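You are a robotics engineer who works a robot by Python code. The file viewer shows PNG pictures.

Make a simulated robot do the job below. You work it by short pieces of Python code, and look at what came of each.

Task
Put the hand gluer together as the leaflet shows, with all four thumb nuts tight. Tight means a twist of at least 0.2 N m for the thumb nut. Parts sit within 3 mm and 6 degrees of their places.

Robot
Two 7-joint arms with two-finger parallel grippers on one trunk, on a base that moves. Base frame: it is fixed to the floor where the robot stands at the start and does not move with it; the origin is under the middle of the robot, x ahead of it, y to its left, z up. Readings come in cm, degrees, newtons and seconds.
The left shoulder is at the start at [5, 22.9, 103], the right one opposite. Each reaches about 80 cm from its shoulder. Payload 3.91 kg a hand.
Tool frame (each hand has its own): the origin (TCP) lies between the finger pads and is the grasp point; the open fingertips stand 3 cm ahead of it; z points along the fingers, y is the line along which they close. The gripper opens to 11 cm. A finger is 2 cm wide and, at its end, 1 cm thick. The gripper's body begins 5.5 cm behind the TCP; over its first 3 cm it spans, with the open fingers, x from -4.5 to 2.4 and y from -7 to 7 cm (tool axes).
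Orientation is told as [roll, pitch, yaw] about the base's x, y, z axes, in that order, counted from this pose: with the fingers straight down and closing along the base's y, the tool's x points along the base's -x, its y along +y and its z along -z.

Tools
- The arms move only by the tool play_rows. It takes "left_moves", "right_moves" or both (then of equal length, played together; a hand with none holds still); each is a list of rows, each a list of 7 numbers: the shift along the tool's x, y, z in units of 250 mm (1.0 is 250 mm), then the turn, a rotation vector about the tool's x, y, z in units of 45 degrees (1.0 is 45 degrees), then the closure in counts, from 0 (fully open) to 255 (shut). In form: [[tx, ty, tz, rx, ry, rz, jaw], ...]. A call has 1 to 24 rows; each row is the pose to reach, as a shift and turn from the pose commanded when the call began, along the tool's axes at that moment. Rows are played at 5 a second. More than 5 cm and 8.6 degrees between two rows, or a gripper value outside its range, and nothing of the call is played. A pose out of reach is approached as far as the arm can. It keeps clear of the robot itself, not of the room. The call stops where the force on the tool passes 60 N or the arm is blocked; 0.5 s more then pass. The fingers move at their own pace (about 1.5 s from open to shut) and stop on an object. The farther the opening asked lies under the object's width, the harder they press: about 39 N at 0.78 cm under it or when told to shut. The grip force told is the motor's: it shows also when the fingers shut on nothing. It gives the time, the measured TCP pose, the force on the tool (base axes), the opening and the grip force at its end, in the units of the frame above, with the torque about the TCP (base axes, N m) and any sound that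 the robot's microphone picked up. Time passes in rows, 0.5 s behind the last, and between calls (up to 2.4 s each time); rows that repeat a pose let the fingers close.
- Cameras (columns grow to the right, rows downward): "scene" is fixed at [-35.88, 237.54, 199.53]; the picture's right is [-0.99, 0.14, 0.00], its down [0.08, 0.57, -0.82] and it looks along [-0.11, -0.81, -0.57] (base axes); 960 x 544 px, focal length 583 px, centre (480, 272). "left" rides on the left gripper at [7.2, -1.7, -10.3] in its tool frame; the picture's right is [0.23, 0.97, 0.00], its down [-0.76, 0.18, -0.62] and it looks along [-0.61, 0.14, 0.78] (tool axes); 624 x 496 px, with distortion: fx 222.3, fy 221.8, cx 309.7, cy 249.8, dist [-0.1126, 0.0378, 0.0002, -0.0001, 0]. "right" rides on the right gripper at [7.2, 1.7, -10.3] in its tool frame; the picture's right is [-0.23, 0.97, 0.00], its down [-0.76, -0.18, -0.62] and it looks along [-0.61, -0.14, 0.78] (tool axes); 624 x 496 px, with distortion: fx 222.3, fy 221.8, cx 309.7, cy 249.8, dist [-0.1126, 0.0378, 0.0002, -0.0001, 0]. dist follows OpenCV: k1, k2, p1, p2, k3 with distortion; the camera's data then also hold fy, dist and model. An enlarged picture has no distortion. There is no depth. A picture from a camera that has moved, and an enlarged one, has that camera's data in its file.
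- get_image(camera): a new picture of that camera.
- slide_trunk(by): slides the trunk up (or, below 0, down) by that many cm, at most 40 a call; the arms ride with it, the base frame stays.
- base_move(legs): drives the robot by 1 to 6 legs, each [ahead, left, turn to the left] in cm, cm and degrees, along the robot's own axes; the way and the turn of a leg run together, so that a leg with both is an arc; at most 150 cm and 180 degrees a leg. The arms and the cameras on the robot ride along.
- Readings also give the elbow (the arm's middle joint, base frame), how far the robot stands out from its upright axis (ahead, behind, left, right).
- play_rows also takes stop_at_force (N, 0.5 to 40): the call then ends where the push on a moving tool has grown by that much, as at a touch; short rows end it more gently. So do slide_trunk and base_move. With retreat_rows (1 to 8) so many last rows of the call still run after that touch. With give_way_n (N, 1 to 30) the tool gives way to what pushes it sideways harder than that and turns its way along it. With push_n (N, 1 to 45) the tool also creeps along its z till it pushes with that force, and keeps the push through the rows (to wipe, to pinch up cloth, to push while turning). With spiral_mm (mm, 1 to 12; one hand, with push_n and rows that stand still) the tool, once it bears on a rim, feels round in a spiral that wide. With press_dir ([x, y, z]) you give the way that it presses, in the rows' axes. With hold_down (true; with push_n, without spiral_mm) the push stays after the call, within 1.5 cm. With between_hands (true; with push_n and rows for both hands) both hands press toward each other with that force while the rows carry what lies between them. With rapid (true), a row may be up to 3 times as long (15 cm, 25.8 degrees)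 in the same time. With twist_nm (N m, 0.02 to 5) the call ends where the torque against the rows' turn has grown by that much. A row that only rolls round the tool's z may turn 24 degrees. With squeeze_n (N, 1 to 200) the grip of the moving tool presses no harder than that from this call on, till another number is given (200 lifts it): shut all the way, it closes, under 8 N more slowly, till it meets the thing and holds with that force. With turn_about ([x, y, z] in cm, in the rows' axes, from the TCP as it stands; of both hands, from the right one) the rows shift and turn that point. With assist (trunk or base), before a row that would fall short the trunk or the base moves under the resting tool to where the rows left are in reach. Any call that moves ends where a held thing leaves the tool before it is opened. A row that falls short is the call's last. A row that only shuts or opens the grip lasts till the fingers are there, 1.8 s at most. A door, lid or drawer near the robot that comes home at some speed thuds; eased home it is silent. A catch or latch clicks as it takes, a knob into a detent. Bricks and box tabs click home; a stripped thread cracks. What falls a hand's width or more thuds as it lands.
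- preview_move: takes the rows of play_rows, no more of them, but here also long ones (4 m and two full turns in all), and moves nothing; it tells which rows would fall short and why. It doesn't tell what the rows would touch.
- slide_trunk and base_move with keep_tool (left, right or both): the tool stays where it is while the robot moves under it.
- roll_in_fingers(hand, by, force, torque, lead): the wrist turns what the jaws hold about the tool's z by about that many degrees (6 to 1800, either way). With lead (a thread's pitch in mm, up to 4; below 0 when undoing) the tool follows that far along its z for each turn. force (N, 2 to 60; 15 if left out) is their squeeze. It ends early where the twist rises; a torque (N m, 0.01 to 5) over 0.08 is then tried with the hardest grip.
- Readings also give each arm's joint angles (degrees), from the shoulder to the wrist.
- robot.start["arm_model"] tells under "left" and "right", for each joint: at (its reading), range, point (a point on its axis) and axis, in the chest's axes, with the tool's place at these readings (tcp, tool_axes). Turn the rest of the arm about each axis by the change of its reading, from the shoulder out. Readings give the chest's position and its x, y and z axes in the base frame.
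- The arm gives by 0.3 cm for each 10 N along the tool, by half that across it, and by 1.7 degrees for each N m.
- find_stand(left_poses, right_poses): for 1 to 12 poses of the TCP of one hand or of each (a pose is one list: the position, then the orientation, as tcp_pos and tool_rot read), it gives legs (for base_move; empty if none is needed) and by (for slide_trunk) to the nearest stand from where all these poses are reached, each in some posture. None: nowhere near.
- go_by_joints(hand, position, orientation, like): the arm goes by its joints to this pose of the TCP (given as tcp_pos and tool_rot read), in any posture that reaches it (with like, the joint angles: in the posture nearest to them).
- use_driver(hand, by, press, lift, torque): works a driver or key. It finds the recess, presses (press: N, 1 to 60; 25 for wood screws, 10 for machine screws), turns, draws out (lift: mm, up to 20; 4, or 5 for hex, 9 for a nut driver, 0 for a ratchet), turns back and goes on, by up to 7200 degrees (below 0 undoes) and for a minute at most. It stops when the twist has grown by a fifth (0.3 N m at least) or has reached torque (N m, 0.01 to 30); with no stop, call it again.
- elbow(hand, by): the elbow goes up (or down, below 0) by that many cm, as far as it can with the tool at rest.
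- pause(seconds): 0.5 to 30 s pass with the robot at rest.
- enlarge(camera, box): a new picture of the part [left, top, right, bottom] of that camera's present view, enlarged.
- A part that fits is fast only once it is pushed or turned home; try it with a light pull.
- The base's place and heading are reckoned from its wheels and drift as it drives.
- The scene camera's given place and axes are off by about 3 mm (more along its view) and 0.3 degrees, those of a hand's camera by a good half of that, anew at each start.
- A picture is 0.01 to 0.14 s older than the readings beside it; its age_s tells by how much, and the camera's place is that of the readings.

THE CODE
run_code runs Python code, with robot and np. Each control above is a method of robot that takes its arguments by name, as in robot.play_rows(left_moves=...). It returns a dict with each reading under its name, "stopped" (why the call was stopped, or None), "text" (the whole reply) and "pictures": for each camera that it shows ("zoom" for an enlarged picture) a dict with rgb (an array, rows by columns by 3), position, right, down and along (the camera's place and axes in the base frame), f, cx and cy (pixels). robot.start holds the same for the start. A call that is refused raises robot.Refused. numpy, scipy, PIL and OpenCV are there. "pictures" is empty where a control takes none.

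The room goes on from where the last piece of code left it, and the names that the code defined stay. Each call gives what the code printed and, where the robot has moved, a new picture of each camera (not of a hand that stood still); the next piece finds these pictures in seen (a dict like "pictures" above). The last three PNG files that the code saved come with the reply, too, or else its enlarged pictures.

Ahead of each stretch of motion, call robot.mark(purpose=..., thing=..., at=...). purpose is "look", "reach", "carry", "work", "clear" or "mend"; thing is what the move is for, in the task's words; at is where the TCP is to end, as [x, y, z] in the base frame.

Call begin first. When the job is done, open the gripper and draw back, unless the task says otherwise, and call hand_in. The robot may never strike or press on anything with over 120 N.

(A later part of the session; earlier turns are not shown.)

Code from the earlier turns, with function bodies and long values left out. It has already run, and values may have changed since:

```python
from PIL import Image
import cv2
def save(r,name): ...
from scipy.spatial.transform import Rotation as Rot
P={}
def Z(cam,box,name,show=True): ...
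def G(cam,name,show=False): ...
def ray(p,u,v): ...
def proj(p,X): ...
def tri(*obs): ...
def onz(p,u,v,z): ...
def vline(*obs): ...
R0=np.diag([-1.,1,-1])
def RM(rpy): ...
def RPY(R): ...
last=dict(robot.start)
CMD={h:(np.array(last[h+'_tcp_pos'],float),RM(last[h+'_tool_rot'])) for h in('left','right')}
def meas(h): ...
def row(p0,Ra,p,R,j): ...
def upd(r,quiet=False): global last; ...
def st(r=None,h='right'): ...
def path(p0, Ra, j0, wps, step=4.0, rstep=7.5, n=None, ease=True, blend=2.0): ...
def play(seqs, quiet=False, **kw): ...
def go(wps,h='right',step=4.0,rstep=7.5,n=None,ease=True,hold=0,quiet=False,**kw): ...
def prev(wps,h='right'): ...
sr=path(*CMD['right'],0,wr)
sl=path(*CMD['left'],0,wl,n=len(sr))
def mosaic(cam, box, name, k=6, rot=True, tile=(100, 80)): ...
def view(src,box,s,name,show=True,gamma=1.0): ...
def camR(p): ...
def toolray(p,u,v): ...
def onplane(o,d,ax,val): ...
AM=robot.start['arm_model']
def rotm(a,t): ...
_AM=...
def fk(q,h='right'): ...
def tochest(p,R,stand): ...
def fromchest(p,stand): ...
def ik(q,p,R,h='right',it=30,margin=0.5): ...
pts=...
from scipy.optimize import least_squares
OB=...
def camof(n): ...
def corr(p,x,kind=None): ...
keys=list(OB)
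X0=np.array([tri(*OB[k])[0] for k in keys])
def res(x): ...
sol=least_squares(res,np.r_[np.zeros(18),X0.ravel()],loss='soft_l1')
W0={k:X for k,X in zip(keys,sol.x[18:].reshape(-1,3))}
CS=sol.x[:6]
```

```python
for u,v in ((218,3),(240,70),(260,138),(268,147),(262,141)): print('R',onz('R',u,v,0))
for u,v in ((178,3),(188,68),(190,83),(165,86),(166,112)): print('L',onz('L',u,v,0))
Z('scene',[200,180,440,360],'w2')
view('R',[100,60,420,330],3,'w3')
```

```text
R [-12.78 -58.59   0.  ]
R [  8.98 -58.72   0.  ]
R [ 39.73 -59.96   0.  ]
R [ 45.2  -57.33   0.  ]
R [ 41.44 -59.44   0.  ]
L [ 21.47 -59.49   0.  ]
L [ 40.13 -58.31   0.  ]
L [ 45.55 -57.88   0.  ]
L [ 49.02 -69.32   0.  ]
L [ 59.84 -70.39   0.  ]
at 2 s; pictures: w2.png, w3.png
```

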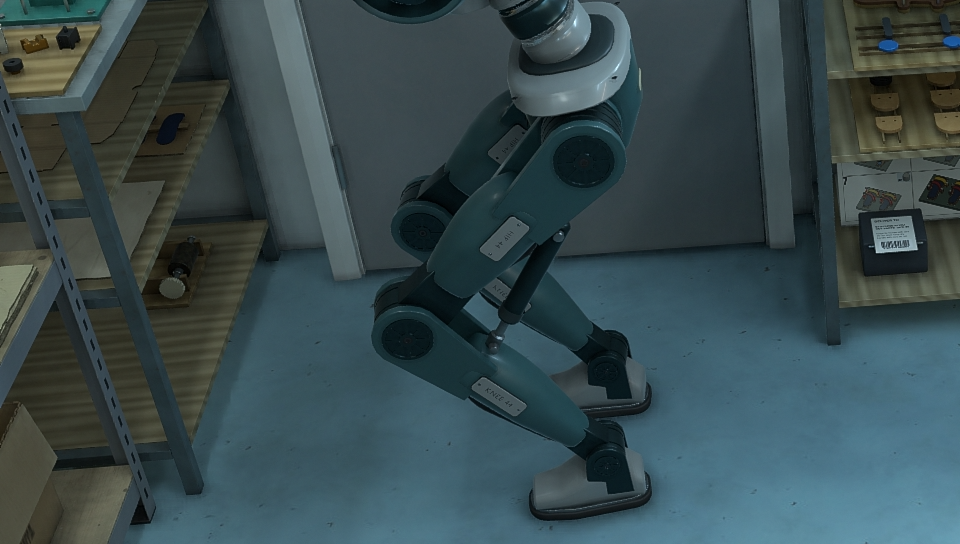

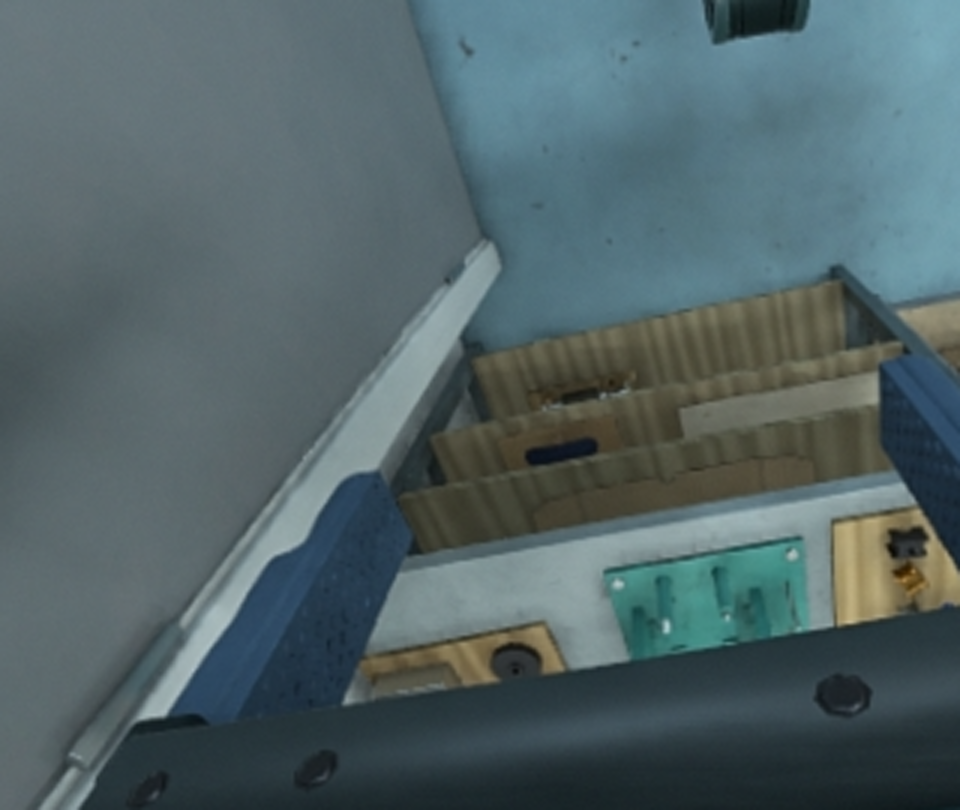

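```python
import time
def segd(a,b,f,n=8): return min(f(a+(b-a)*t) for t in np.linspace(0,1,n))
def dwall(p):
    d1=np.hypot(max(0,p[0]-46.5),max(0,p[1]+57.3)); return min(d1,p[1]+71.4,110.7-p[0],np.hypot(max(0,64.5-p[0]),max(0,4.5-p[1])))
def clear(pts):
    return min(dwall(pts[3])-7.5,segd(pts[1],pts[3],dwall)-6.5,segd(pts[3],pts[5],dwall)-4.5)
def RT(yaw,tilt_y=0,tilt_x=0): return rotm([0,1,0],np.radians(tilt_y))@rotm([1,0,0],np.radians(tilt_x))@RM([0,0,yaw])
M=np.array([67.8,-32.2])
seq=[('over',[68,-30,102],RT(-180)),('brassN',[65,-12,80.5],RT(-140)),('up',[66,-15,97],RT(-150)),('slotL',[67.8,-26.4,86],RT(-180)),('up',[68,-26,98],RT(-180)),
('brassF',[85,-14,80.5],RT(-200)),('up',[80,-20,98],RT(-190)),('slotR',[67.8,-38,86],RT(-180)),('up',[68,-38,98],RT(-170)),
('up',[70.5,-63,95],RT(-90)),('trough',[70.5,-63,81],RT(-90)),('up',[70.5,-60,99],RT(-90)),('trin',[67.8,-32,83],RT(-90)),('up',[68,-32,99],RT(-90)),
('up',[90,-56,97],RT(-90,-25)),('rolG',[97,-58,81],RT(-90,-30)),('up',[88,-52,98],RT(-90,-25)),('rin',[67.8,-32,85],RT(-90)),('up',[68,-32,99],RT(-100)),
('tab',[81,-53,80],RT(-180)),('up',[75,-45,98],RT(-180)),('tabin',[62.5,-32,85.5],RT(-180)),('up',[64,-32,98],RT(-180)),
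('comb',[81,-64,80],RT(-180)),('up',[77,-50,98],RT(-180)),('up',[74,-40,98],RT(-90)),('up',[73,-32,98],RT(-10)),('up',[73,-25,98],RT(-100)),
('nutA',[86,-5,80.5],RT(-180)),('up',[75,-20,98],RT(-180)),('nutin',[62,-35,86],RT(-180)),('up',[62,-35,98],RT(-180)),('nutB',[67,-4,80.5],RT(-180)),('up',[75,-25,98],RT(-140)),
('up',[92,-56,97],RT(-90,-30)),('rolR',[103.5,-58,81],RT(-90,-40)),('up',[92,-52,98],RT(-90,-30)),('rin',[67.8,-32,97],RT(-90)),
('bridge',[89.3,-55.5,80.5],RT(-90,-10)),('up',[80,-45,98],RT(-90,-10)),('brin',[67.8,-32,94],RT(-90,-10)),
('guard',[89.5,-66.5,89],RT(-90,-15,-15)),('up',[80,-50,107],RT(-90,-15,-15)),('gin',[67.8,-23,98],RT(-90,-15,-15))]
def simulate(stand,q0,seq,verbose=False):
    q=np.array(q0,float); p,R=seq[0][1],seq[0][2]; q,e1,e2,_=ik(q,*tochest(p,R,stand),it=200); qs=q.copy(); out=[]
    for n,p1,R1 in seq[1:]:
        c=99;e=0;ee=0
        for pp,RR,_ in path(p,R,0,[(p1,R1)],step=6,rstep=20,ease=False):
            q,e1,e2,pts=ik(q,*tochest(pp,RR,stand),it=8); c=min(c,clear(fromchest(pts,stand))); e=max(e,e1+e2/5)
        out.append((n,c,e)); p,R=p1,R1
        if verbose: print(f'{n:7s} clear {c:5.1f} err {e:4.1f}',q.round(0),fromchest(pts[3],stand).round(0))
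    return out,qs
def stand_from_sh(sx,sy,psi,z):
    c,s=np.cos(np.radians(psi)),np.sin(np.radians(psi)); return (sx-5*c-22.9*s,sy-5*s+22.9*c,psi,z)
t0=time.time()
for psi in (20,45,65):
  for sx,sy in ((38,-25),(42,-28),(42,-22),(38,-32)):
    for z,q0 in ((103,[-20,140,50,110,-60,90,0]),(118,[40,30,-20,100,60,100,0])):
        s=stand_from_sh(sx,sy,psi,z); out,qs=simulate(s,q0,seq)
        print(psi,sx,sy,z,np.round(s[:2]),'minclear %.1f'%min(o[1] for o in out),[(o[0],round(o[2],1)) for o in out if o[2]>0.3])
print(time.time()-t0)
```

```text
('comb', np.float64(32.0)), ('up', np.float64(16.0)), ('up', np.float64(24.0)), ('up', np.float64(30.3)), ('up', np.float64(29.5)), ('nutA', np.float64(26.8)), ('up', np.float64(27.6)), ('nutin', np.float64(33.7)), ('up', np.float64(36.7)), ('nutB', np.float64(38.0)), ('up', np.float64(29.4)), ('up', np.float64(25.6)), ('rolR', np.float64(5.4)), ('up', np.float64(10.4)), ('rin', np.float64(32.9)), ('bridge', np.float64(28.3)), ('up', np.float64(19.2)), ('brin', np.float64(35.5)), ('guard', np.float64(31.0)), ('up', np.float64(19.8)), ('gin', np.float64(39.0))]
20 38 -32 103 [ 25. -12.] minclear -7.5 [('brassF', np.float64(3.2)), ('up', np.float64(1.7)), ('up', np.float64(4.6)), ('trin', np.float64(2.0))]
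20 38 -32 118 [ 25. -12.] minclear 2.9 [('brassN', np.float64(12.2)), ('up', np.float64(14.7)), ('slotL', np.float64(11.3)), ('up', np.float64(12.2)), ('brassF', np.float64(9.6)), ('up', np.float64(5.5)), ('slotR', np.float64(5.4)), ('up', np.float64(1.6)), ('up', np.float64(1.9)), ('trin', np.float64(0.9)), ('up', np.float64(7.1)), ('up', np.float64(2.1)), ('rin', np.float64(2.4)), ('up', np.float64(7.1)), ('tab', np.float64(2.9)), ('tabin', np.float64(4.5)), ('up', np.float64(8.9)), ('comb', np.float64(3.5)), ('up', np.float64(17.7)), ('up', np.float64(13.2)), ('nutA', np.float64(7.1)), ('up', np.float64(9.8)), ('nutin', np.float64(9.6)), ('up', np.float64(6.6)), ('nutB', np.float64(11.5)), ('up', np.float64(8.8)), ('up', np.float64(2.3)), ('rolR', np.float64(2.7)), ('rin', np.float64(7.1)), ('bridge', np.float64(1.8)), ('brin', np.float64(6.7)), ('guard', np.float64(1.0)), ('gin', np.float64(6.8))]
45 38 -25 103 [ 18. -12.] minclear -6.0 [('rolR', np.float64(2.3)), ('up', np.float64(7.7)), ('rin', np.float64(27.5)), ('bridge', np.float64(24.7)), ('up', np.float64(15.2)), ('brin', np.float64(31.6)), ('guard', np.float64(28.0)), ('up', np.float64(13.3)), ('gin', np.float64(31.7))]
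45 38 -25 118 [ 18. -12.] minclear 1.2 [('brassN', np.float64(1.6)), ('up', np.float64(5.1)), ('slotL', np.float64(1.7)), ('up', np.float64(0.9)), ('trin', np.float64(1.0)), ('rolG', np.float64(2.7)), ('up', np.float64(20.8)), ('up', np.float64(16.0)), ('nutB', np.float64(3.0)), ('rolR', np.float64(6.9)), ('up', np.float64(1.7))]
45 42 -28 103 [ 22. -15.] minclear -7.5 [('tabin', np.float64(1.9)), ('up', np.float64(0.8)), ('nutin', np.float64(1.6))]
45 42 -28 118 [ 22. -15.] minclear 1.0 [('brassN', np.float64(6.5)), ('up', np.float64(9.7)), ('slotL', np.float64(6.7)), ('up', np.float64(0.6)), ('up', np.float64(2.4)), ('up', np.float64(5.0)), ('trin', np.float64(4.5)), ('up', np.float64(0.5)), ('up', np.float64(20.4)), ('up', np.float64(16.5)), ('up', np.float64(1.7)), ('nutB', np.float64(7.7)), ('up', np.float64(3.7)), ('rolR', np.float64(0.9)), ('up', np.float64(13.7)), ('rin', np.float64(34.4)), ('bridge', np.float64(30.4)), ('up', np.float64(22.1)), ('brin', np.float64(37.2)), ('guard', np.float64(33.4)), ('up', np.float64(22.8)), ('gin', np.float64(37.2))]
45 42 -22 103 [22. -9.] minclear -3.3 [('rolR', np.float64(0.6)), ('up', np.float64(2.7))]
45 42 -22 118 [22. -9.] minclear -4.5 [('brassN', np.float64(3.5)), ('up', np.float64(6.6)), ('slotL', np.float64(2.1)), ('up', np.float64(0.3)), ('up', np.float64(3.3)), ('trin', np.float64(3.9)), ('up', np.float64(2.1)), ('up', np.float64(1.5)), ('rolG', np.float64(0.8)), ('up', np.float64(12.5)), ('rin', np.float64(29.8)), ('up', np.float64(32.8)), ('tab', np.float64(29.3)), ('up', np.float64(20.5)), ('tabin', np.float64(34.3)), ('up', np.float64(36.4)), ('comb', np.float64(32.0)), ('up', np.float64(16.0)), ('up', np.float64(24.0)), ('up', np.float64(30.3)), ('up', np.float64(29.5)), ('nutA', np.float64(26.8)), ('up', np.float64(27.6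)), ('nutin', np.float64(33.7)), ('up', np.float64(36.7)), ('nutB', np.float64(38.0)), ('up', np.float64(29.4)), ('up', np.float64(25.6)), ('rolR', np.float64(5.4)), ('up', np.float64(10.4)), ('rin', np.float64(32.9)), ('bridge', np.float64(28.3)), ('up', np.float64(19.2)), ('brin', np.float64(35.5)), ('guard', np.float64(31.0)), ('up', np.float64(19.8)), ('gin', np.float64(39.0))]
45 38 -32 103 [ 18. -19.] minclear -7.5 [('nutA', np.float64(1.0)), ('rin', np.float64(1.8)), ('up', np.float64(8.8)), ('gin', np.float64(9.3))]
45 38 -32 118 [ 18. -19.] minclear 2.9 [('brassN', np.float64(4.4)), ('up', np.float64(8.6)), ('slotL', np.float64(5.7)), ('up', np.float64(0.5)), ('up', np.float64(1.9)), ('trin', np.float64(0.9)), ('up', np.float64(17.7)), ('up', np.float64(13.2)), ('nutB', np.float64(5.8)), ('up', np.float64(1.1)), ('rolR', np.float64(2.6)), ('gin', np.float64(1.5))]
65 38 -25 103 [ 15. -20.] minclear -5.6 [('slotR', np.float64(0.4)), ('up', np.float64(2.2)), ('trough', np.float64(1.1)), ('up', np.float64(1.1)), ('trin', np.float64(1.9)), ('tabin', np.float64(0.4)), ('nutin', np.float64(2.6)), ('up', np.float64(0.8)), ('rolR', np.float64(2.6)), ('up', np.float64(7.7)), ('rin', np.float64(27.5)), ('bridge', np.float64(24.7)), ('up', np.float64(15.2)), ('brin', np.float64(31.6)), ('guard', np.float64(28.0)), ('up', np.float64(13.3)), ('gin', np.float64(31.7))]
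65 38 -25 118 [ 15. -20.] minclear 1.4 [('up', np.float64(0.9)), ('trin', np.float64(1.0)), ('rolG', np.float64(2.2)), ('up', np.float64(20.8)), ('up', np.float64(16.0)), ('rolR', np.float64(6.8)), ('up', np.float64(8.8)), ('rin', np.float64(31.1)), ('bridge', np.float64(26.4)), ('up', np.float64(17.3)), ('brin', np.float64(33.6)), ('guard', np.float64(29.0)), ('up', np.float64(18.0)), ('gin', np.float64(39.9))]
65 42 -28 103 [ 19. -23.] minclear -5.7 [('slotR', np.float64(1.4)), ('up', np.float64(5.8)), ('trough', np.float64(6.0)), ('up', np.float64(5.8)), ('trin', np.float64(5.5)), ('tabin', np.float64(1.9)), ('up', np.float64(0.8)), ('comb', np.float64(2.0)), ('nutin', np.float64(2.7)), ('up', np.float64(0.6))]
65 42 -28 118 [ 19. -23.] minclear 1.1 [('brassN', np.float64(0.8)), ('up', np.float64(2.1)), ('up', np.float64(2.4)), ('up', np.float64(5.0)), ('trin', np.float64(4.5)), ('up', np.float64(0.5)), ('up', np.float64(20.4)), ('up', np.float64(16.5)), ('up', np.float64(1.7)), ('nutB', np.float64(1.6)), ('rolR', np.float64(1.2)), ('up', np.float64(13.7)), ('rin', np.float64(36.0)), ('bridge', np.float64(31.3)), ('up', np.float64(22.1)), ('brin', np.float64(38.5)), ('guard', np.float64(33.8)), ('up', np.float64(22.8)), ('gin', np.float64(43.5))]
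65 42 -22 103 [ 19. -17.] minclear -2.3 [('slotR', np.float64(5.0)), ('up', np.float64(3.9)), ('up', np.float64(6.3)), ('trough', np.float64(3.2)), ('up', np.float64(4.1)), ('trin', np.float64(6.3)), ('up', np.float64(0.7)), ('rin', np.float64(1.8)), ('tab', np.float64(0.3)), ('tabin', np.float64(4.7)), ('up', np.float64(3.1)), ('comb', np.float64(4.2)), ('nutin', np.float64(7.1)), ('up', np.float64(5.5)), ('nutB', np.float64(0.3)), ('rolR', np.float64(0.7)), ('up', np.float64(9.3)), ('rin', np.float64(30.3)), ('bridge', np.float64(30.8)), ('up', np.float64(27.2)), ('brin', np.float64(34.7)), ('guard', np.float64(35.7)), ('up', np.float64(31.9)), ('gin', np.float64(35.8))]
65 42 -22 118 [ 19. -17.] minclear -3.8 [('up', np.float64(0.3)), ('up', np.float64(3.3)), ('trin', np.float64(3.9)), ('up', np.float64(2.1)), ('up', np.float64(1.5)), ('rolG', np.float64(1.0)), ('up', np.float64(0.6)), ('up', np.float64(23.5)), ('up', np.float64(18.1)), ('nutB', np.float64(0.3)), ('rolR', np.float64(6.7)), ('rin', np.float64(1.4)), ('gin', np.float64(1.4))]
65 38 -32 103 [ 15. -27.] minclear -7.5 [('up', np.float64(1.4)), ('trough', np.float64(3.3)), ('up', np.float64(2.5)), ('trin', np.float64(0.7))]
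65 38 -32 118 [ 15. -27.] minclear 2.9 [('up', np.float64(1.9)), ('trin', np.float64(0.9)), ('up', np.float64(17.7)), ('up', np.float64(13.2)), ('rolR', np.float64(3.5)), ('up', np.float64(12.1)), ('rin', np.float64(30.8)), ('bridge', np.float64(27.3)), ('up', np.float64(20.0)), ('brin', np.float64(33.7)), ('guard', np.float64(30.4)), ('up', np.float64(20.7)), ('gin', np.float64(40.9))]
31.1440110206604
at 2 s; pictures: none, as the robot has not moved
```

```python
p,R,J,pts=fk(np.zeros(7)); print(pts, J[3:].T, p, R)
```

```text
[[  5.   -16.46   0.  ]
 [  5.   -22.9    0.  ]
 [  5.   -22.9   -9.3 ]
 [  6.99 -22.9  -30.99]
 [  4.99 -22.89 -40.6 ]
 [  4.98 -22.89 -61.  ]
 [  4.98 -22.89 -66.5 ]] [[ 0. -1.  0.]
 [-1.  0.  0.]
 [-0.  0. -1.]
 [-0. -1. -0.]
 [-0.  0. -1.]
 [-0. -1. -0.]
 [-0.  0. -1.]] [  4.98 -22.89 -80.  ] [[-1. -0. -0.]
 [-0.  1.  0.]
 [ 0.  0. -1.]]
at 2 s; pictures: none, as the robot has not moved
```

```python
LIM=_AM['right']['lim']; PH=np.arange(-20,200,5.)
def dwallv(p):
    d1=np.hypot(np.maximum(0,p[...,0]-46.5),np.maximum(0,p[...,1]+57.3))
    return np.minimum.reduce([d1,p[...,1]+71.4,110.7-p[...,0],np.hypot(np.maximum(0,64.5-p[...,0]),np.maximum(0,4.5-p[...,1]))])
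q4s=np.arange(8,170,0.25); w4=np.array([2,0,-31])+np.array([rotm([0,1,0],-np.radians(a))@[-2,0,-30] for a in q4s]); d4=np.linalg.norm(w4,axis=1)
def sweep(p,R,stand,use7=True):
    pc,Rc=tochest(p,R,stand); S=np.array([5,-22.9,0]); Wv=pc-19*Rc[:,2]-S; d=np.linalg.norm(Wv)
    if d>60.3: return None
    i=np.argmin(abs(d4-d)); q4=q4s[i]; w=w4[i]/d4[i]; e=np.array([2,0,-31.]); n=e-(e@w)*w; n/=np.linalg.norm(n)
    u=Wv/d; dn=np.array([0,0,-1.]); dn-=(dn@u)*u; dn/=np.linalg.norm(dn); rt=np.cross(dn,u)
    N=np.cos(np.radians(PH))[:,None]*dn+np.sin(np.radians(PH))[:,None]*rt
    A=np.stack([np.tile(u,(len(PH),1)),N,np.cross(u,N)],2); B=np.stack([w,n,np.cross(w,n)],1); Ru=A@B.T
    a=-Rot.from_matrix(Ru).as_euler('YXZ',degrees=True); b=np.c_[a[:,0]+180,180-a[:,1],a[:,2]+180]; b=(b+180)%360-180
    Rw=np.transpose(Ru@rotm([0,1,0],-np.radians(q4)),(0,2,1))@Rc@R0.T
    c=Rot.from_matrix(Rw).as_euler('ZYZ',degrees=True); c=np.c_[-(c[:,0]+180),c[:,1],-(c[:,2]+180)]; c=(c+180)%360-180
    E=fromchest(S+Ru@e,stand); Sw=fromchest(S,stand); Ww=fromchest(S+Wv,stand)
    t=np.linspace(0,1,7)[:,None,None]
    cl=np.minimum.reduce([dwallv(E)-7.5,dwallv(Sw+(E-Sw)*t).min(0)-6.5,dwallv(E+(Ww-E)*t).min(0)-4.5,np.where(E[:,0]>49,E[:,2]-83.5,99)])
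    out=[]
    for s in (a,b):
        Q=np.c_[s,np.full(len(PH),q4),c]; m=np.minimum(Q-LIM[:,0],LIM[:,1]-Q)
        out.append((Q,m[:,:7 if use7 else 6].min(1)))
    return out,cl,E
def rng(ok):
    s='';i=0
    while i<len(ok):
        if ok[i]:
            j=i
            while j+1<len(ok) and ok[j+1]: j+=1
            s+='%d..%d '%(PH[i],PH[j]); i=j
        i+=1
    return s or '-'
def table(stand,poses):
    o=[]
    for n,p,R in poses:
        r=sweep(p,R,stand,False)
        if r is None: o.append(n+':FAR'); continue
        (A,B),cl,E=r; o.append(n+':'+rng((A[1]>2)&(cl>1.5))+('/B'+rng((B[1]>2)&(cl>1.5)) if ((B[1]>2)&(cl>1.5)).any() else ''))
    return ' | '.join(o)
r=sweep(*meas('right'),(0,0,0,103.04)); print(r[0][1][0][::4][7:10],last['right_joint angles'])
key=[('brN',[65,-12,80.5],RT(-140)),('upN',[65,-15,97],RT(-140)),('nutA',[86,-5,80.5],RT(-180)),('hi',[68,-32,99],RT(-180)),('nutN',[62,-35,86],RT(-180)),('hiN',[62,-35,97],RT(-180)),
('tr',[70.5,-63,81],RT(-90)),('trUp',[70.5,-60,98],RT(-90)),('comb',[81,-64,80],RT(-180)),('br',[89.3,-55.5,80.5],RT(-90)),('rG',[97,-58,81],RT(-90,-30)),('rR',[103.5,-58,81],RT(-90,-40)),('gd',[89.5,-66.5,89],RT(-90,-15,-15))]
for psi,sx,sy,z in ((20,30,-24,112),(20,32,-30,120),(30,36,-34,125),(30,38,-34,115),(45,40,-26,103),(45,40,-26,95),(60,38,-28,98),(30,42,-36,110)):
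    s=stand_from_sh(sx,sy,psi,z); print((psi,sx,sy,z),np.round(s[:2]),table(s,key))
```

```text
[[ -41.06  148.9    50.17   62.75  -57.08   68.73 -166.7 ]
 [ -33.7   156.75   29.58   62.75  -36.67   61.02 -174.65]
 [ -29.96  166.32   11.17   62.75  -13.85   56.51  174.2 ]] [-45.8, 146.5, 60.8, 62.2, -65.7, 73.3, -164.6]
(20, 30, -24, 112) [17. -4.] brN:45..130  | upN:70..120 /B105..140  | nutA:FAR | hi:195..195 /B120..150  | nutN:195..195 /B135..165  | hiN:180..195 /B130..150  | tr:-20..-20 20..45 /B155..170  | trUp:155..195 /B145..195  | comb:FAR | br:FAR | rG:FAR | rR:FAR | gd:FAR
(20, 32, -30, 120) [ 19. -10.] brN:-20..-20 20..135  | upN:60..130 /B120..130  | nutA:FAR | hi:-/B135..150  | nutN:-/B140..165  | hiN:-/B145..155  | tr:-20..-20 20..25  | trUp:170..195 /B170..195  | comb:FAR | br:FAR | rG:FAR | rR:FAR | gd:FAR
(30, 36, -34, 125) [ 20. -17.] brN:25..130  | upN:55..130 /B130..130  | nutA:FAR | hi:-/B115..155  | nutN:25..30 /B130..170  | hiN:-/B135..160  | tr:- | trUp:170..195 /B170..195  | comb:-20..-20 20..165  | br:FAR | rG:FAR | rR:FAR | gd:-20..-15 30..145 
(30, 38, -34, 115) [ 22. -17.] brN:40..130  | upN:65..130 /B110..130  | nutA:-20..-20 20..140  | hi:-/B140..145  | nutN:-/B130..165  | hiN:195..195  | tr:170..195 /B170..195  | trUp:180..195 /B170..175  | comb:-20..-20 20..25 /B140..180  | br:-20..-20 20..135  | rG:10..140  | rR:FAR | gd:-20..-15 30..45 190..195 /B125..195 
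(45, 40, -26, 103) [ 20. -13.] brN:65..105 /B100..150  | upN:75..90 /B85..140  | nutA:45..125 /B130..145  | hi:195..195  | nutN:190..195  | hiN:- | tr:-/B165..195  | trUp:- | comb:-20..-20 20..50 190..195 /B20..50 125..195  | br:-20..-20 20..85 155..195 /B50..195  | rG:5..85 165..195 /B45..195  | rR:FAR | gd:-20..-20 25..60 180..195 /B30..195 
(45, 40, -26, 95) [ 20. -13.] brN:70..100 /B95..145  | upN:85..90 /B85..135  | nutA:60..120 /B110..145  | hi:- | nutN:195..195  | hiN:- | tr:-/B160..195  | trUp:- | comb:50..55 190..195 /B50..55 130..195  | br:40..65 165..195 /B50..195  | rG:5..70 170..195 /B40..195  | rR:FAR | gd:-20..-20 25..40 185..195 /B25..195 
(60, 38, -28, 98) [ 16. -21.] brN:70..85 /B90..150  | upN:-/B80..135  | nutA:50..115 /B110..165  | hi:195..195  | nutN:195..195  | hiN:- | tr:-/B165..195  | trUp:- | comb:40..45 /B40..45 140..195  | br:-20..-20 20..60 190..195 /B20..195  | rG:5..60 195..195 /B10..195  | rR:FAR | gd:-20..-15 25..35 /B25..195 
(30, 42, -36, 110) [ 26. -19.] brN:50..135  | upN:70..135 /B105..130  | nutA:-20..-20 20..140  | hi:75..90 /B85..105  | nutN:- | hiN:- | tr:175..195 /B165..195  | trUp:185..195  | comb:155..195 /B145..195  | br:-20..-20 20..110 195..195 /B115..195  | rG:10..65 105..110 195..195 /B115..195  | rR:5..130  | gd:-20..-15 30..40 150..195 /B135..195
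at 2 s; pictures: none, as the robot has not moved
```

```python
def okset(p,R,s):
    r=sweep(p,R,s,False)
    if r is None: return np.zeros(len(PH),bool)
    (A,B),cl,E=r; return ((A[1]>2)|(B[1]>2))&(cl>1.5)&(PH>15)&(PH<175)
resu=[]
for psi in (0,15,30,45,60):
  for sx in (34,38,42,46):
    for sy in (-10,-14,-18,-22,-26):
      for z in (106,112,118):
        s=stand_from_sh(sx,sy,psi,z)
        if s[0]+26*np.cos(np.radians(psi))+16*np.sin(np.radians(psi))>56: continue
        w=[okset(p,R,s).sum()*5 for n,p,R in key]
        resu.append((sum(x>0 for x in w),min(w[:8]),psi,sx,sy,z,w))
for k in (13,12,11,10,9,8):
    l=sorted([r for r in resu if r[0]==k],key=lambda r:-r[1])[:4]
    for r in l: print(*[int(x) for x in r[:6]],np.array(r[6]))
```

```text
12 5 30 38 -26 106 [ 85  70 110  10  20   5  10  25 105 115 115   0 150]
11 0 45 38 -26 106 [ 95  70 110   5  15   0  10  25 105 155 155   0 150]
11 0 45 42 -22 112 [110  80 115  10  40   0  55  35 155 150 140   0 150]
11 0 45 42 -26 118 [ 95  90 120  20  40   0  40  15 120 135 150   0 150]
11 0 60 42 -26 118 [130  95 115   5  40   0  40  15 120 100 110   0 150]
10 10 30 38 -26 112 [ 90  75 120  20  30  10  25  20 115   0   0   0 150]
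10 0 45 42 -22 106 [100  65 115   5   0   0  25  15 155 155 155   0 150]
10 0 45 46 -22 118 [ 90   0 115  15  60   0  70  30 115 130 155   0 150]
10 0 60 42 -22 112 [125  75 150   0  25   0  55   5 135 155 115   0 150]
9 15 30 38 -26 118 [100  85 125  30  40  20  30  15   0   0   0   0 115]
9 15 45 38 -26 118 [105  90 125  25  40  20  30  15   0   0   0   0 145]
9 0 45 38 -26 112 [110  80 120  15  30   0  25  20 155   0   0   0 150]
9 0 45 42 -26 106 [ 95  70 110   0   0   0  10   0  85 155 155 155 150]
8 70 30 38 -14 112 [115  80 115  80 115  70 135 125   0   0   0   0   0]
8 70 30 38 -18 118 [105  90 120  75  95  70 130  95   0   0   0   0   0]
8 55 0 34 -18 112 [ 85  70 125  80  75  55 120 125   0   0   0   0   0]
8 55 15 34 -18 112 [ 90  75 125  85  85  55 120 125   0   0   0   0   0]
at 2 s; pictures: none, as the robot has not moved
```

```python
print('knees',tri(('R',352,72),('L',288,20)),tri(('R',450,47),('L',400,52)))
SA=stand_from_sh(40,-17.5,30,110); print(SA)
key2=[('brN',[65,-12,80.5],RT(40)),('upN',[65,-15,97],RT(0)),('nutA',[86,-5,80.5],RT(0)),('hi',[68,-32,99],RT(-180)),('hiR',[68,-38,97],RT(0)),('nutN',[62,-35,86],RT(-180)),('hiN',[62,-35,97],RT(-180)),
('tr',[70.5,-63,81],RT(-90)),('trUp',[70.5,-60,98],RT(-90)),('comb',[80,-64,80],RT(-180,-20)),('tab',[80,-53,80],RT(-180,-20)),('br',[89.3,-54.5,80.5],RT(-90,0,-25)),('gd',[89.5,-66,89],RT(-90,0,-30))]
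print(table(SA,key2))
q=np.array(last['right_joint angles']); p,R=meas('right')
for z in np.linspace(103,110,4): q,e1,e2,pts=ik(q,*tochest(p,R,(0,0,0,z)))
for t in np.linspace(0,1,9):
    s=(SA[0]*t,SA[1]*t,30*t,110); q,e1,e2,pts=ik(q,*tochest(p,R,s)); w=fromchest(pts,s); print(q.round(0),w[3].round(0),round(clear(w),1),round(e1+e2,1))
_=simulate(SA,q,[('s',p,R),('pre',[65,-12,90],RT(30)),('g',[65,-12,81],RT(30)),('up',[66,-16,96],RT(10)),('slot',[68,-26,96],RT(0)),('slot',[68,-26,86],RT(0)),('slotR',[68,-38,96],RT(0)),('tr',[70,-63,90],RT(-90))],True)
```

```text
knees (array([ 21.59, -14.24,  35.95]), array([0.02, 0.02])) (array([20.98, 18.82, 33.8 ]), array([1.03, 1.03]))
(np.float64(24.219872981077813), np.float64(-0.16801825333635634), 30, 110)
brN:55..105 /B110..155  | upN:70..80 /B85..140  | nutA:35..130  | hi:185..195 /B75..80 90..135  | hiR:185..195 /B70..70 95..145  | nutN:60..70 180..195 /B60..175  | hiN:190..195 /B70..120  | tr:-20..-20 20..85 180..195 /B25..195  | trUp:190..195 /B60..70 90..195  | comb:5..100 170..195 /B35..195  | tab:5..85 170..195 /B35..195  | br:-20..0 45..130  | gd:FAR
[ -48.  141.   58.   74.  -70.   64. -158.] [ 25. -41. 126.] 8.8 0.0
[ -41.  131.   54.   87.  -74.   66. -152.] [ 26. -44. 126.] 6.1 0.0
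[ -33.  122.   51.   98.  -79.   71. -147.] [ 28. -46. 124.] 3.8 0.0
[ -24.  112.   49.  107.  -83.   78. -143.] [ 30. -48. 121.] 1.9 0.0
[ -15.  101.   48.  116.  -86.   88. -140.] [ 34. -49. 117.] 0.7 0.0
[  -7.   91.   50.  123.  -88.  102. -137.] [ 39. -49. 112.] 0.8 0.0
[  -9.   83.   64.  129.  -86.  114. -135.] [ 44. -48. 108.] 2.0 0.0
[ -60.   76.  119.  134.  -78.  114. -133.] [ 45. -48. 108.] 1.6 0.0
[ -66.   66.  130.  140.  -72.  114. -134.] [ 45. -48. 106.] 1.8 1.5
pre     clear   2.1 err  1.7 [ -65.   96.   62.  138.  -91.   86. -126.] [ 60. -42. 111.]
g       clear  12.0 err  0.0 [ -66.  103.   40.  134. -105.   68. -122.] [ 62. -39. 112.]
up      clear   9.1 err  0.0 [ -43.   87.   55.  136.  -82.  100. -115.] [ 56. -44. 109.]
slot    clear   4.1 err  0.0 [ -44.   69.   66.  129.  -90.  114. -128.] [ 49. -46. 103.]
slot    clear   3.3 err  0.0 [ -51.   63.   51.  129. -105.   99. -133.] [ 46. -47. 101.]
slotR   clear   2.2 err  0.0 [ -61.   58.   86.  118.  -95.  114. -155.] [ 42. -48. 103.]
tr      clear   2.2 err  0.0 [ -59.   62.   85.   61. -113.  102. -118.] [ 45. -47. 103.]
at 2 s; pictures: none, as the robot has not moved
```

```python
for psi,sx,sy,z in ((15,39,-18,118),(15,39,-20,122),(25,41,-19,120),(10,38,-22,124),(45,40,-18,114),(55,40,-18,116)):
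    s=stand_from_sh(sx,sy,psi,z); print((psi,sx,sy,z),np.round(s[:2]),table(s,key2),'\n')
```

```text
(15, 39, -18, 118) [28.  3.] brN:30..120  | upN:65..110 /B105..145  | nutA:-20..-20 20..135  | hi:65..75 175..195 /B65..75 105..155  | hiR:65..75 160..195 /B65..75 110..165  | nutN:50..85 150..195 /B50..90 125..185  | hiN:65..75 170..195 /B65..75 110..160  | tr:-20..-20 20..140  | trUp:50..70 160..195 /B50..70 115..195  | comb:FAR | tab:5..130 /B155..155  | br:FAR | gd:FAR 

(15, 39, -20, 122) [28.  1.] brN:25..125  | upN:60..115 /B110..140  | nutA:-20..-20 20..140  | hi:65..65 190..195 /B120..160  | hiR:60..65 160..195 /B60..65 125..170  | nutN:35..80 140..140 /B135..175 185..185  | hiN:60..65 160..195 /B60..65 130..165  | tr:-20..-20 20..100 120..150  | trUp:40..55 155..195 /B50..55 140..195  | comb:FAR | tab:10..140  | br:FAR | gd:FAR 

(25, 41, -19, 120) [27. -0.] brN:25..120  | upN:65..100 /B100..150  | nutA:-20..-20 20..135  | hi:65..70 170..195 /B65..70 115..160  | hiR:60..70 170..195 /B60..70 120..170  | nutN:45..80 160..175 185..195 /B70..85 135..175 185..195  | hiN:65..70 175..195 /B65..75 120..165  | tr:-20..-20 20..95 165..165 /B40..90 145..180  | trUp:50..60 180..195 /B50..60 130..195  | comb:5..175  | tab:5..100 115..115 150..150 /B40..70 130..180  | br:-20..5 50..155  | gd:FAR 

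(10, 38, -22, 124) [29. -0.] brN:25..130  | upN:60..125 /B120..135  | nutA:25..140  | hi:60..60 /B125..155  | hiR:55..60 /B135..165  | nutN:30..70 /B140..175  | hiN:60..60 /B140..165  | tr:-20..-20 20..75 140..150  | trUp:40..45 165..195 /B150..195  | comb:FAR | tab:10..85 125..145  | br:FAR | gd:FAR 

(45, 40, -18, 114) [20. -5.] brN:45..105 /B110..165  | upN:70..80 180..195 /B70..145  | nutA:-20..-20 20..125  | hi:190..195 /B70..70 100..135  | hiR:190..195 /B70..70 105..135  | nutN:55..70 185..195 /B120..195  | hiN:190..195  | tr:-20..-20 20..80 /B20..195  | trUp:-/B55..60 110..195  | comb:5..95 /B5..135  | tab:5..85 190..195 /B20..195  | br:-20..0 45..145  | gd:FAR 

(55, 40, -18, 116) [18. -9.] brN:40..100 /B105..175  | upN:70..75 175..195 /B70..150  | nutA:-20..-20 20..125  | hi:190..195 /B70..75 105..110  | hiR:195..195  | nutN:55..70 195..195 /B125..195  | hiN:195..195  | tr:-20..-20 20..75 /B20..150  | trUp:-/B55..65 110..195  | comb:5..90 /B5..130  | tab:5..80 /B70..195  | br:-20..0 45..175 /B45..80 155..155  | gd:FAR
at 2 s; pictures: none, as the robot has not moved
```

```python
_AM['right']['lim']=_AM['right']['lim'].copy(); _AM['right']['lim'][3,0]=14
def seed(p,R,stand,phi):
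    r=sweep(p,R,stand); return r[0][0][0][np.argmin(abs(PH-phi))]
seq=[('pre',[65,-12,90],RT(30)),('brassN',[65,-12,80.5],RT(30)),('up',[66,-15,96],RT(10)),('hi',[68,-26,96],RT(0)),('slotL',[67.8,-26.4,86],RT(0)),('up',[68,-26,95],RT(0)),
('brassF',[85,-14,80.5],RT(-30)),('up',[80,-20,96],RT(-10)),('hi',[68,-38,96],RT(0)),('slotR',[67.8,-38,86],RT(0)),('up',[68,-38,95],RT(0)),('up',[69,-50,95],RT(-80)),
('trough',[70.5,-63,81],RT(-90)),('up',[70.5,-55,97],RT(-90)),('hi',[68,-32,97],RT(-90)),('trin',[67.8,-32,83],RT(-90)),('up',[68,-32,96],RT(-90)),
('tab',[80,-53,80],RT(-180,-20)),('up',[75,-45,96],RT(-180,-20)),('hi',[62,-32,96],RT(-180,-20)),('tabin',[62,-32,85.5],RT(-180,-20)),('up',[62,-32,96],RT(-180,-20)),
('comb',[80,-64,80],RT(-180,-25)),('up',[77,-50,96],RT(-180,-25)),('up',[74,-40,96],RT(-90)),('up',[73,-32,96],RT(0,20)),('cin',[73,-32,86],RT(0,20)),('up',[73,-30,96],RT(0)),
('nutA',[86,-5,80.5],RT(0)),('up',[75,-20,96],RT(0)),('hi',[62,-35,96],RT(0)),('nutin',[62,-35,86],RT(0)),('nutin',[62,-35,86],RT(-120)),('up',[62,-35,96],RT(-90)),('nutB',[67,-4,80.5],RT(0)),('hi',[65.5,-38,97],RT(-20)),
('bridge',[89.3,-54.5,80.5],RT(-90,0,-30)),('up',[80,-45,96],RT(-90,0,-30)),('brin',[67.8,-32,94],RT(-90,0,-30))]
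s=stand_from_sh(41,-14.5,12,116); print(s)
_=simulate(s,seed(seq[0][1],seq[0][2],s,65),seq,True)
```

```text
(np.float64(31.348084276604283), np.float64(6.860021602715351), 12, 116)
brassN  clear  11.8 err  0.0 [   9.   57.  -37.  130. -130.   94. -146.] [ 51. -38.  99.]
up      clear  10.9 err  0.0 [  22.   64.  -17.  139. -101.  113. -122.] [ 54. -40. 104.]
hi      clear   6.1 err  0.0 [ -19.   69.   29.  130. -101.  109. -138.] [ 45. -43. 106.]
slotL   clear   6.9 err  0.0 [ -25.   62.   18.  126. -117.   97. -144.] [ 42. -42. 102.]
up      clear   6.5 err  0.0 [ -20.   68.   27.  130. -103.  108. -139.] [ 45. -43. 105.]
brassF  clear   6.4 err  0.0 [  34.   40.  -33.   87. -131.   98. -115.] [ 60. -30.  97.]
up      clear  15.9 err  0.0 [  37.   57.  -23.  107. -111.  114. -128.] [ 58. -37. 103.]
hi      clear   5.7 err  0.0 [ -31.   60.   50.  116. -108.  114. -166.] [ 41. -43. 103.]
slotR   clear   7.7 err  0.0 [ -34.   54.   39.  112. -118.  100. -170.] [ 38. -41. 101.]
up      clear   7.1 err  0.0 [ -31.   59.   49.  116. -109.  113. -166.] [ 40. -43. 103.]
up      clear   7.3 err  0.0 [ -24.   60.   53.   92. -119.  114. -112.] [ 42. -42. 103.]
trough  clear   3.9 err  0.0 [   3.   66.   19.   38. -122.   84. -132.] [ 49. -42. 104.]
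up      clear   6.0 err  0.0 [ -24.   68.   53.   77. -117.  110. -109.] [ 44. -44. 106.]
hi      clear   6.5 err  0.0 [ -28.   64.   44.  124. -102.  113.  -62.] [ 43. -43. 105.]
trin    clear   7.0 err  0.0 [ -33.   57.   26.  118. -120.   93.  -68.] [ 39. -42. 101.]
up      clear   6.5 err  0.0 [ -29.   64.   43.  124. -104.  112.  -62.] [ 42. -43. 104.]
tab     clear   7.4 err  0.0 [  -3.   52.   29.   65. -125.   75.  -26.] [ 47. -39.  98.]
up      clear   9.0 err  0.0 [ -18.   54.   50.  103. -120.  101.   -5.] [ 42. -41.  99.]
hi      clear  10.3 err  0.1 [ -29.   32.   61.  144. -119.  114.    9.] [ 34. -35.  94.]
tabin   clear  18.2 err  0.0 [ -36.   19.   48.  137. -136.   95.   -3.] [ 28. -29.  92.]
up      clear  15.2 err  0.1 [ -29.   32.   61.  144. -119.  114.    9.] [ 34. -35.  94.]
comb    clear   3.2 err  0.3 [  32.   62.   19.   14. -124.   65.  -61.] [ 56. -40. 105.]
up      clear   6.4 err  0.0 [ -17.   56.   52.   92. -119.   93.  -14.] [ 43. -41. 100.]
up      clear   5.6 err  0.0 [ -26.   72.   39.  101. -104.  105.  -78.] [ 45. -44. 108.]
up      clear   5.2 err  0.0 [ -33.  101.   21.  100.  -74.   95. -155.] [ 52. -43. 121.]
cin     clear   9.2 err  0.0 [ -53.  108.   20.   95.  -72.   74. -158.] [ 56. -41. 121.]
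up      clear   5.4 err  0.0 [ -21.   78.   27.  116.  -98.  100. -147.] [ 47. -44. 110.]
nutA    clear   8.1 err  7.1 [ -66.  146.   29.   97.  -68.   44. -126.] [ 69. -25. 125.]
up      clear   9.3 err  2.3 [ -28.  123.   10.  119.  -72.   58. -133.] [ 56. -38. 130.]
hi      clear   7.9 err  0.0 [  25.  131.  -57.  130.  -72.   50. -163.] [ 39. -40. 134.]
nutin   clear   7.1 err  0.0 [  14.  117.  -62.  126.  -92.   39. -150.] [ 45. -43. 128.]
nutin   clear   6.9 err  0.0 [ 16. 117. -63. 126. -92.  40. -30.] [ 44. -43. 128.]
up      clear   8.4 err  0.0 [ 26. 131. -57. 130. -73.  51. -73.] [ 39. -40. 133.]
nutB    clear   4.0 err  0.0 [  25.   43.  -51.  123. -133.  101. -108.] [ 56. -32.  95.]
hi      clear   5.8 err  0.0 [  23.  127.  -53.  120.  -67.   55. -150.] [ 41. -41. 133.]
bridge  clear   6.3 err  0.0 [  49.   49.  -27.   27. -157.   71. -103.] [ 62. -33. 104.]
up      clear   7.6 err  0.0 [  15.   75.   -8.   94. -133.  106.  -78.] [ 51. -43. 109.]
brin    clear   5.5 err  0.0 [ -21.   79.   14.  132. -123.  114.  -44.] [ 47. -44. 110.]
at 2 s; pictures: none, as the robot has not moved
```

```python
def stand_now():
    x,y,psi=last['robot x, y, heading']; c=last['chest position']; ax=np.array(last['chest axes'])
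    return (c[0],c[1],np.degrees(np.arctan2(ax[0][1],ax[0][0])),c[2])
def sim(wps,h='right',stand=None,q=None,start=None,show=True):
    s=stand or stand_now(); q=np.array(last[h+'_joint angles'] if q is None else q,float); p,R=start or CMD[h]
    for w in wps:
        c=99;e=0
        sq=path(p,R,0,[w],ease=False)
        for pp,RR,_ in sq:
            q,e1,e2,pts=ik(q,*tochest(pp,RR,s),h,it=10); wp=fromchest(pts,s); c=min(c,clear(wp)); e=max(e,e1+e2/5)
        p,R=sq[-1][:2]
        if show: print(f'  sim clear {c:5.1f} err {e:4.1f}',q.round(0),wp[3].round(0))
    return q
print(stand_now())
q=sim([([33,-27,102],[0,0,12])]); sim([([23,22,108],[0,0,-20])],'left')
for n,(u,v) in dict(a=(440,255),b=(480,278),c=(455,268)).items(): print(onz('l0',u,v,78.3))
print(tri(('l0',468,267),('s0',466,400)))
Image.fromarray(cv2.resize(P['r0']['rgb'][190:300,470:590],None,fx=6,fy=6,interpolation=cv2.INTER_CUBIC)).save('a.png')
```

```text
(0.03, -0.04, np.float64(-0.005729577932209639), 103.05)
  sim clear   0.4 err  0.0 [ -26.  119.   53.  121.  -56.   95. -140.] [ 13. -49. 117.]
  sim clear  32.3 err  0.0 [ 129.   60.  -74.  129.  -40.  112. -118.] [ 18.  49. 114.]
[ 65.17 -15.05  78.3 ]
[67.74 -9.72 78.3 ]
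[ 66.82 -13.07  78.3 ]
(array([ 66.42, -11.31,  79.26]), array([0.71, 0.71]))
at 2 s; pictures: a.png
```

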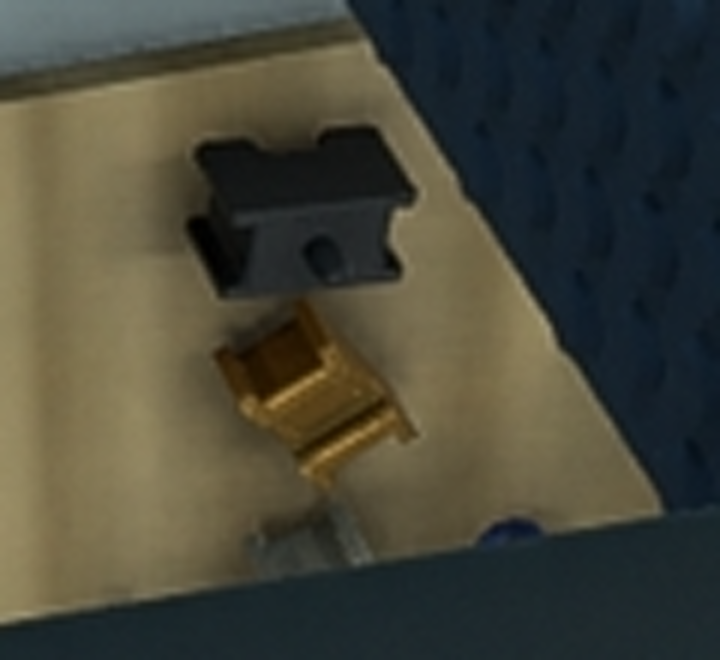

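```python
wr=[([33,-23,108],[0,0,12])]; wl=[([23,22,108],[0,0,-20])]
q=sim(wr)
s_=path(*CMD['right'],0,wr); l_=path(*CMD['left'],0,wl,n=len(s_))
w=fromchest(fk(q)[3],(0,0,0,103))
if clear(w)>2:
    robot.mark(purpose="reach",thing="brass bearing block",at=[66.8,-13,90])
    r=play({'right':s_,'left':l_})
    r=robot.slide_trunk(by=13); upd(r); print(r['stands out'])
    for h in CMD: CMD[h]=meas(h)
```

```text
sim clear   3.7 err  0.0 [ -25.  129.   59.  113.  -47.   98. -138.] [ 15. -46. 121.]
t 4.8 stop None | right [32.86, -23.0, 107.75] [0.0, -0.2, 12.3] F [0.4, -0.6, 0.3] M [0.03, 0.0, -0.04] w 10.99 g 0.0 
   q [-25.6, 128.0, 60.6, 113.8, -47.3, 98.4, -137.3] elb [14.63, -46.53, 120.87] chest [0.03, -0.04, 103.08] {}
t 4.8 stop None | left [22.89, 22.1, 108.05] [0.0, 0.1, -19.8] F [-0.5, -1.0, -0.1] M [-0.01, 0.0, 0.0] w 11.02 g 0.1 
   q [129.3, 60.2, -74.2, 128.7, -39.9, 112.4, -117.9] elb [17.79, 48.8, 114.11] chest [0.03, -0.04, 103.08] {}
t 6.9 stop None | right [32.91, -22.92, 120.8] [0.1, -0.1, 12.1] F [0.1, 0.4, -0.1] M [-0.01, 0.02, 0.04] w 10.99 g 0.0 
   q [-25.6, 128.0, 60.5, 113.8, -47.2, 98.4, -137.3] elb [14.49, -46.26, 133.99] chest [-0.07, 0.06, 116.03] {}
[37.7, 29.5, 55.1, 53.3]
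at 7 s; pictures: scene, right, left
```

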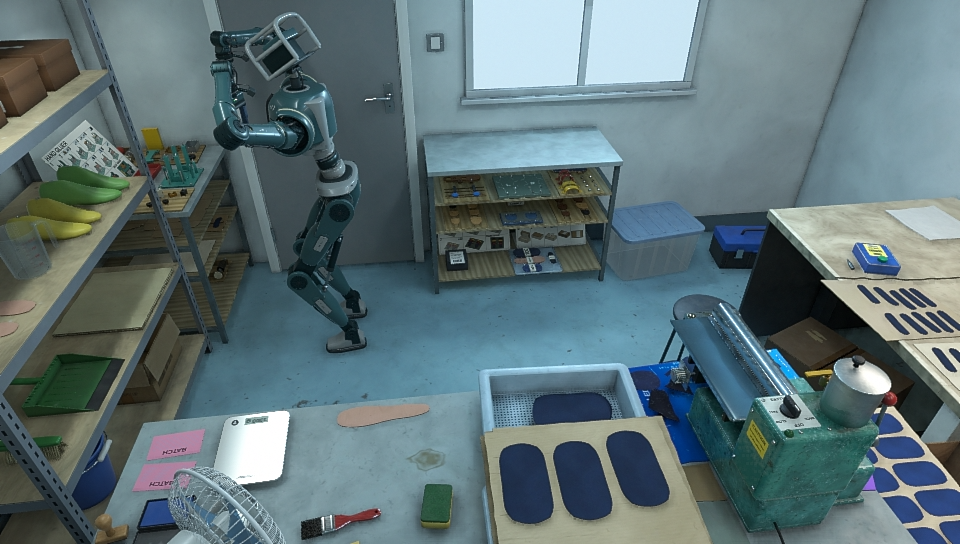

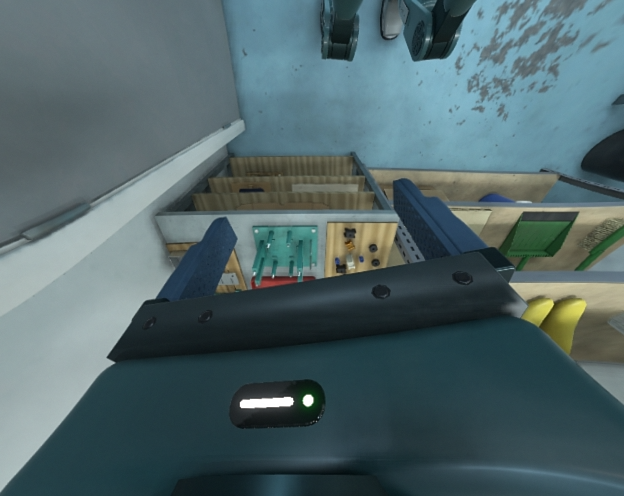

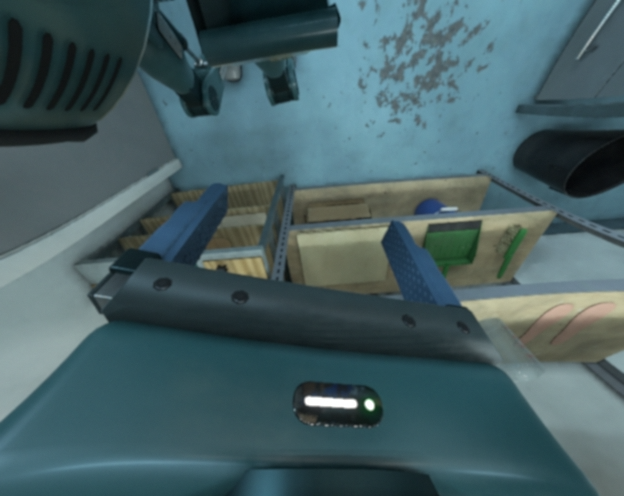

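```python
P['R2']=seen['right'];P['L2']=seen['left']
print('knees',tri(('R2',338,59),('L2',203,114)),tri(('R2',435,58),('L2',282,103)))
mosaic('right',[240,212,400,285],'m2',k=6)
print('shelf low',onz('R2',290,156,15),onz('R2',280,176,35), onz('R2',280,212,76))
robot.mark(purpose="reach",thing="brass bearing block",at=[66.8,-13,90])
r=robot.base_move(legs=[[31.5,3.8,12]]); upd(r); print(r['robot x, y, heading'],r['stands out'])
for h in CMD: CMD[h]=meas(h)
```

```text
knees (array([ 19.41, -14.18,  46.31]), array([0.13, 0.13])) (array([19.64, 13.67, 50.19]), array([0.06, 0.06]))
shelf low [ 57.02 -33.39  15.  ] [ 60.22 -36.62  35.  ] [ 55.87 -31.8   76.  ]
t 13.6 stop stopped in leg 1: the robot was blocked (the scanner: something stands in the base's way); the commanded pose is now the measured one | right [65.7, -9.83, 120.89] [0.0, 0.0, 23.1] F [1.1, -0.1, -0.6] M [0.01, 0.02, 0.0] w 10.99 g 0.0 
   q [-25.6, 128.1, 60.5, 113.7, -47.1, 98.3, -137.3] elb [52.33, -35.97, 134.03] chest [29.1, 6.58, 116.03] {}
[29.22, 6.54, 11.1] [37.7, 29.5, 55.1, 53.3]
at 14 s; pictures: scene, right, left, m2.png
```

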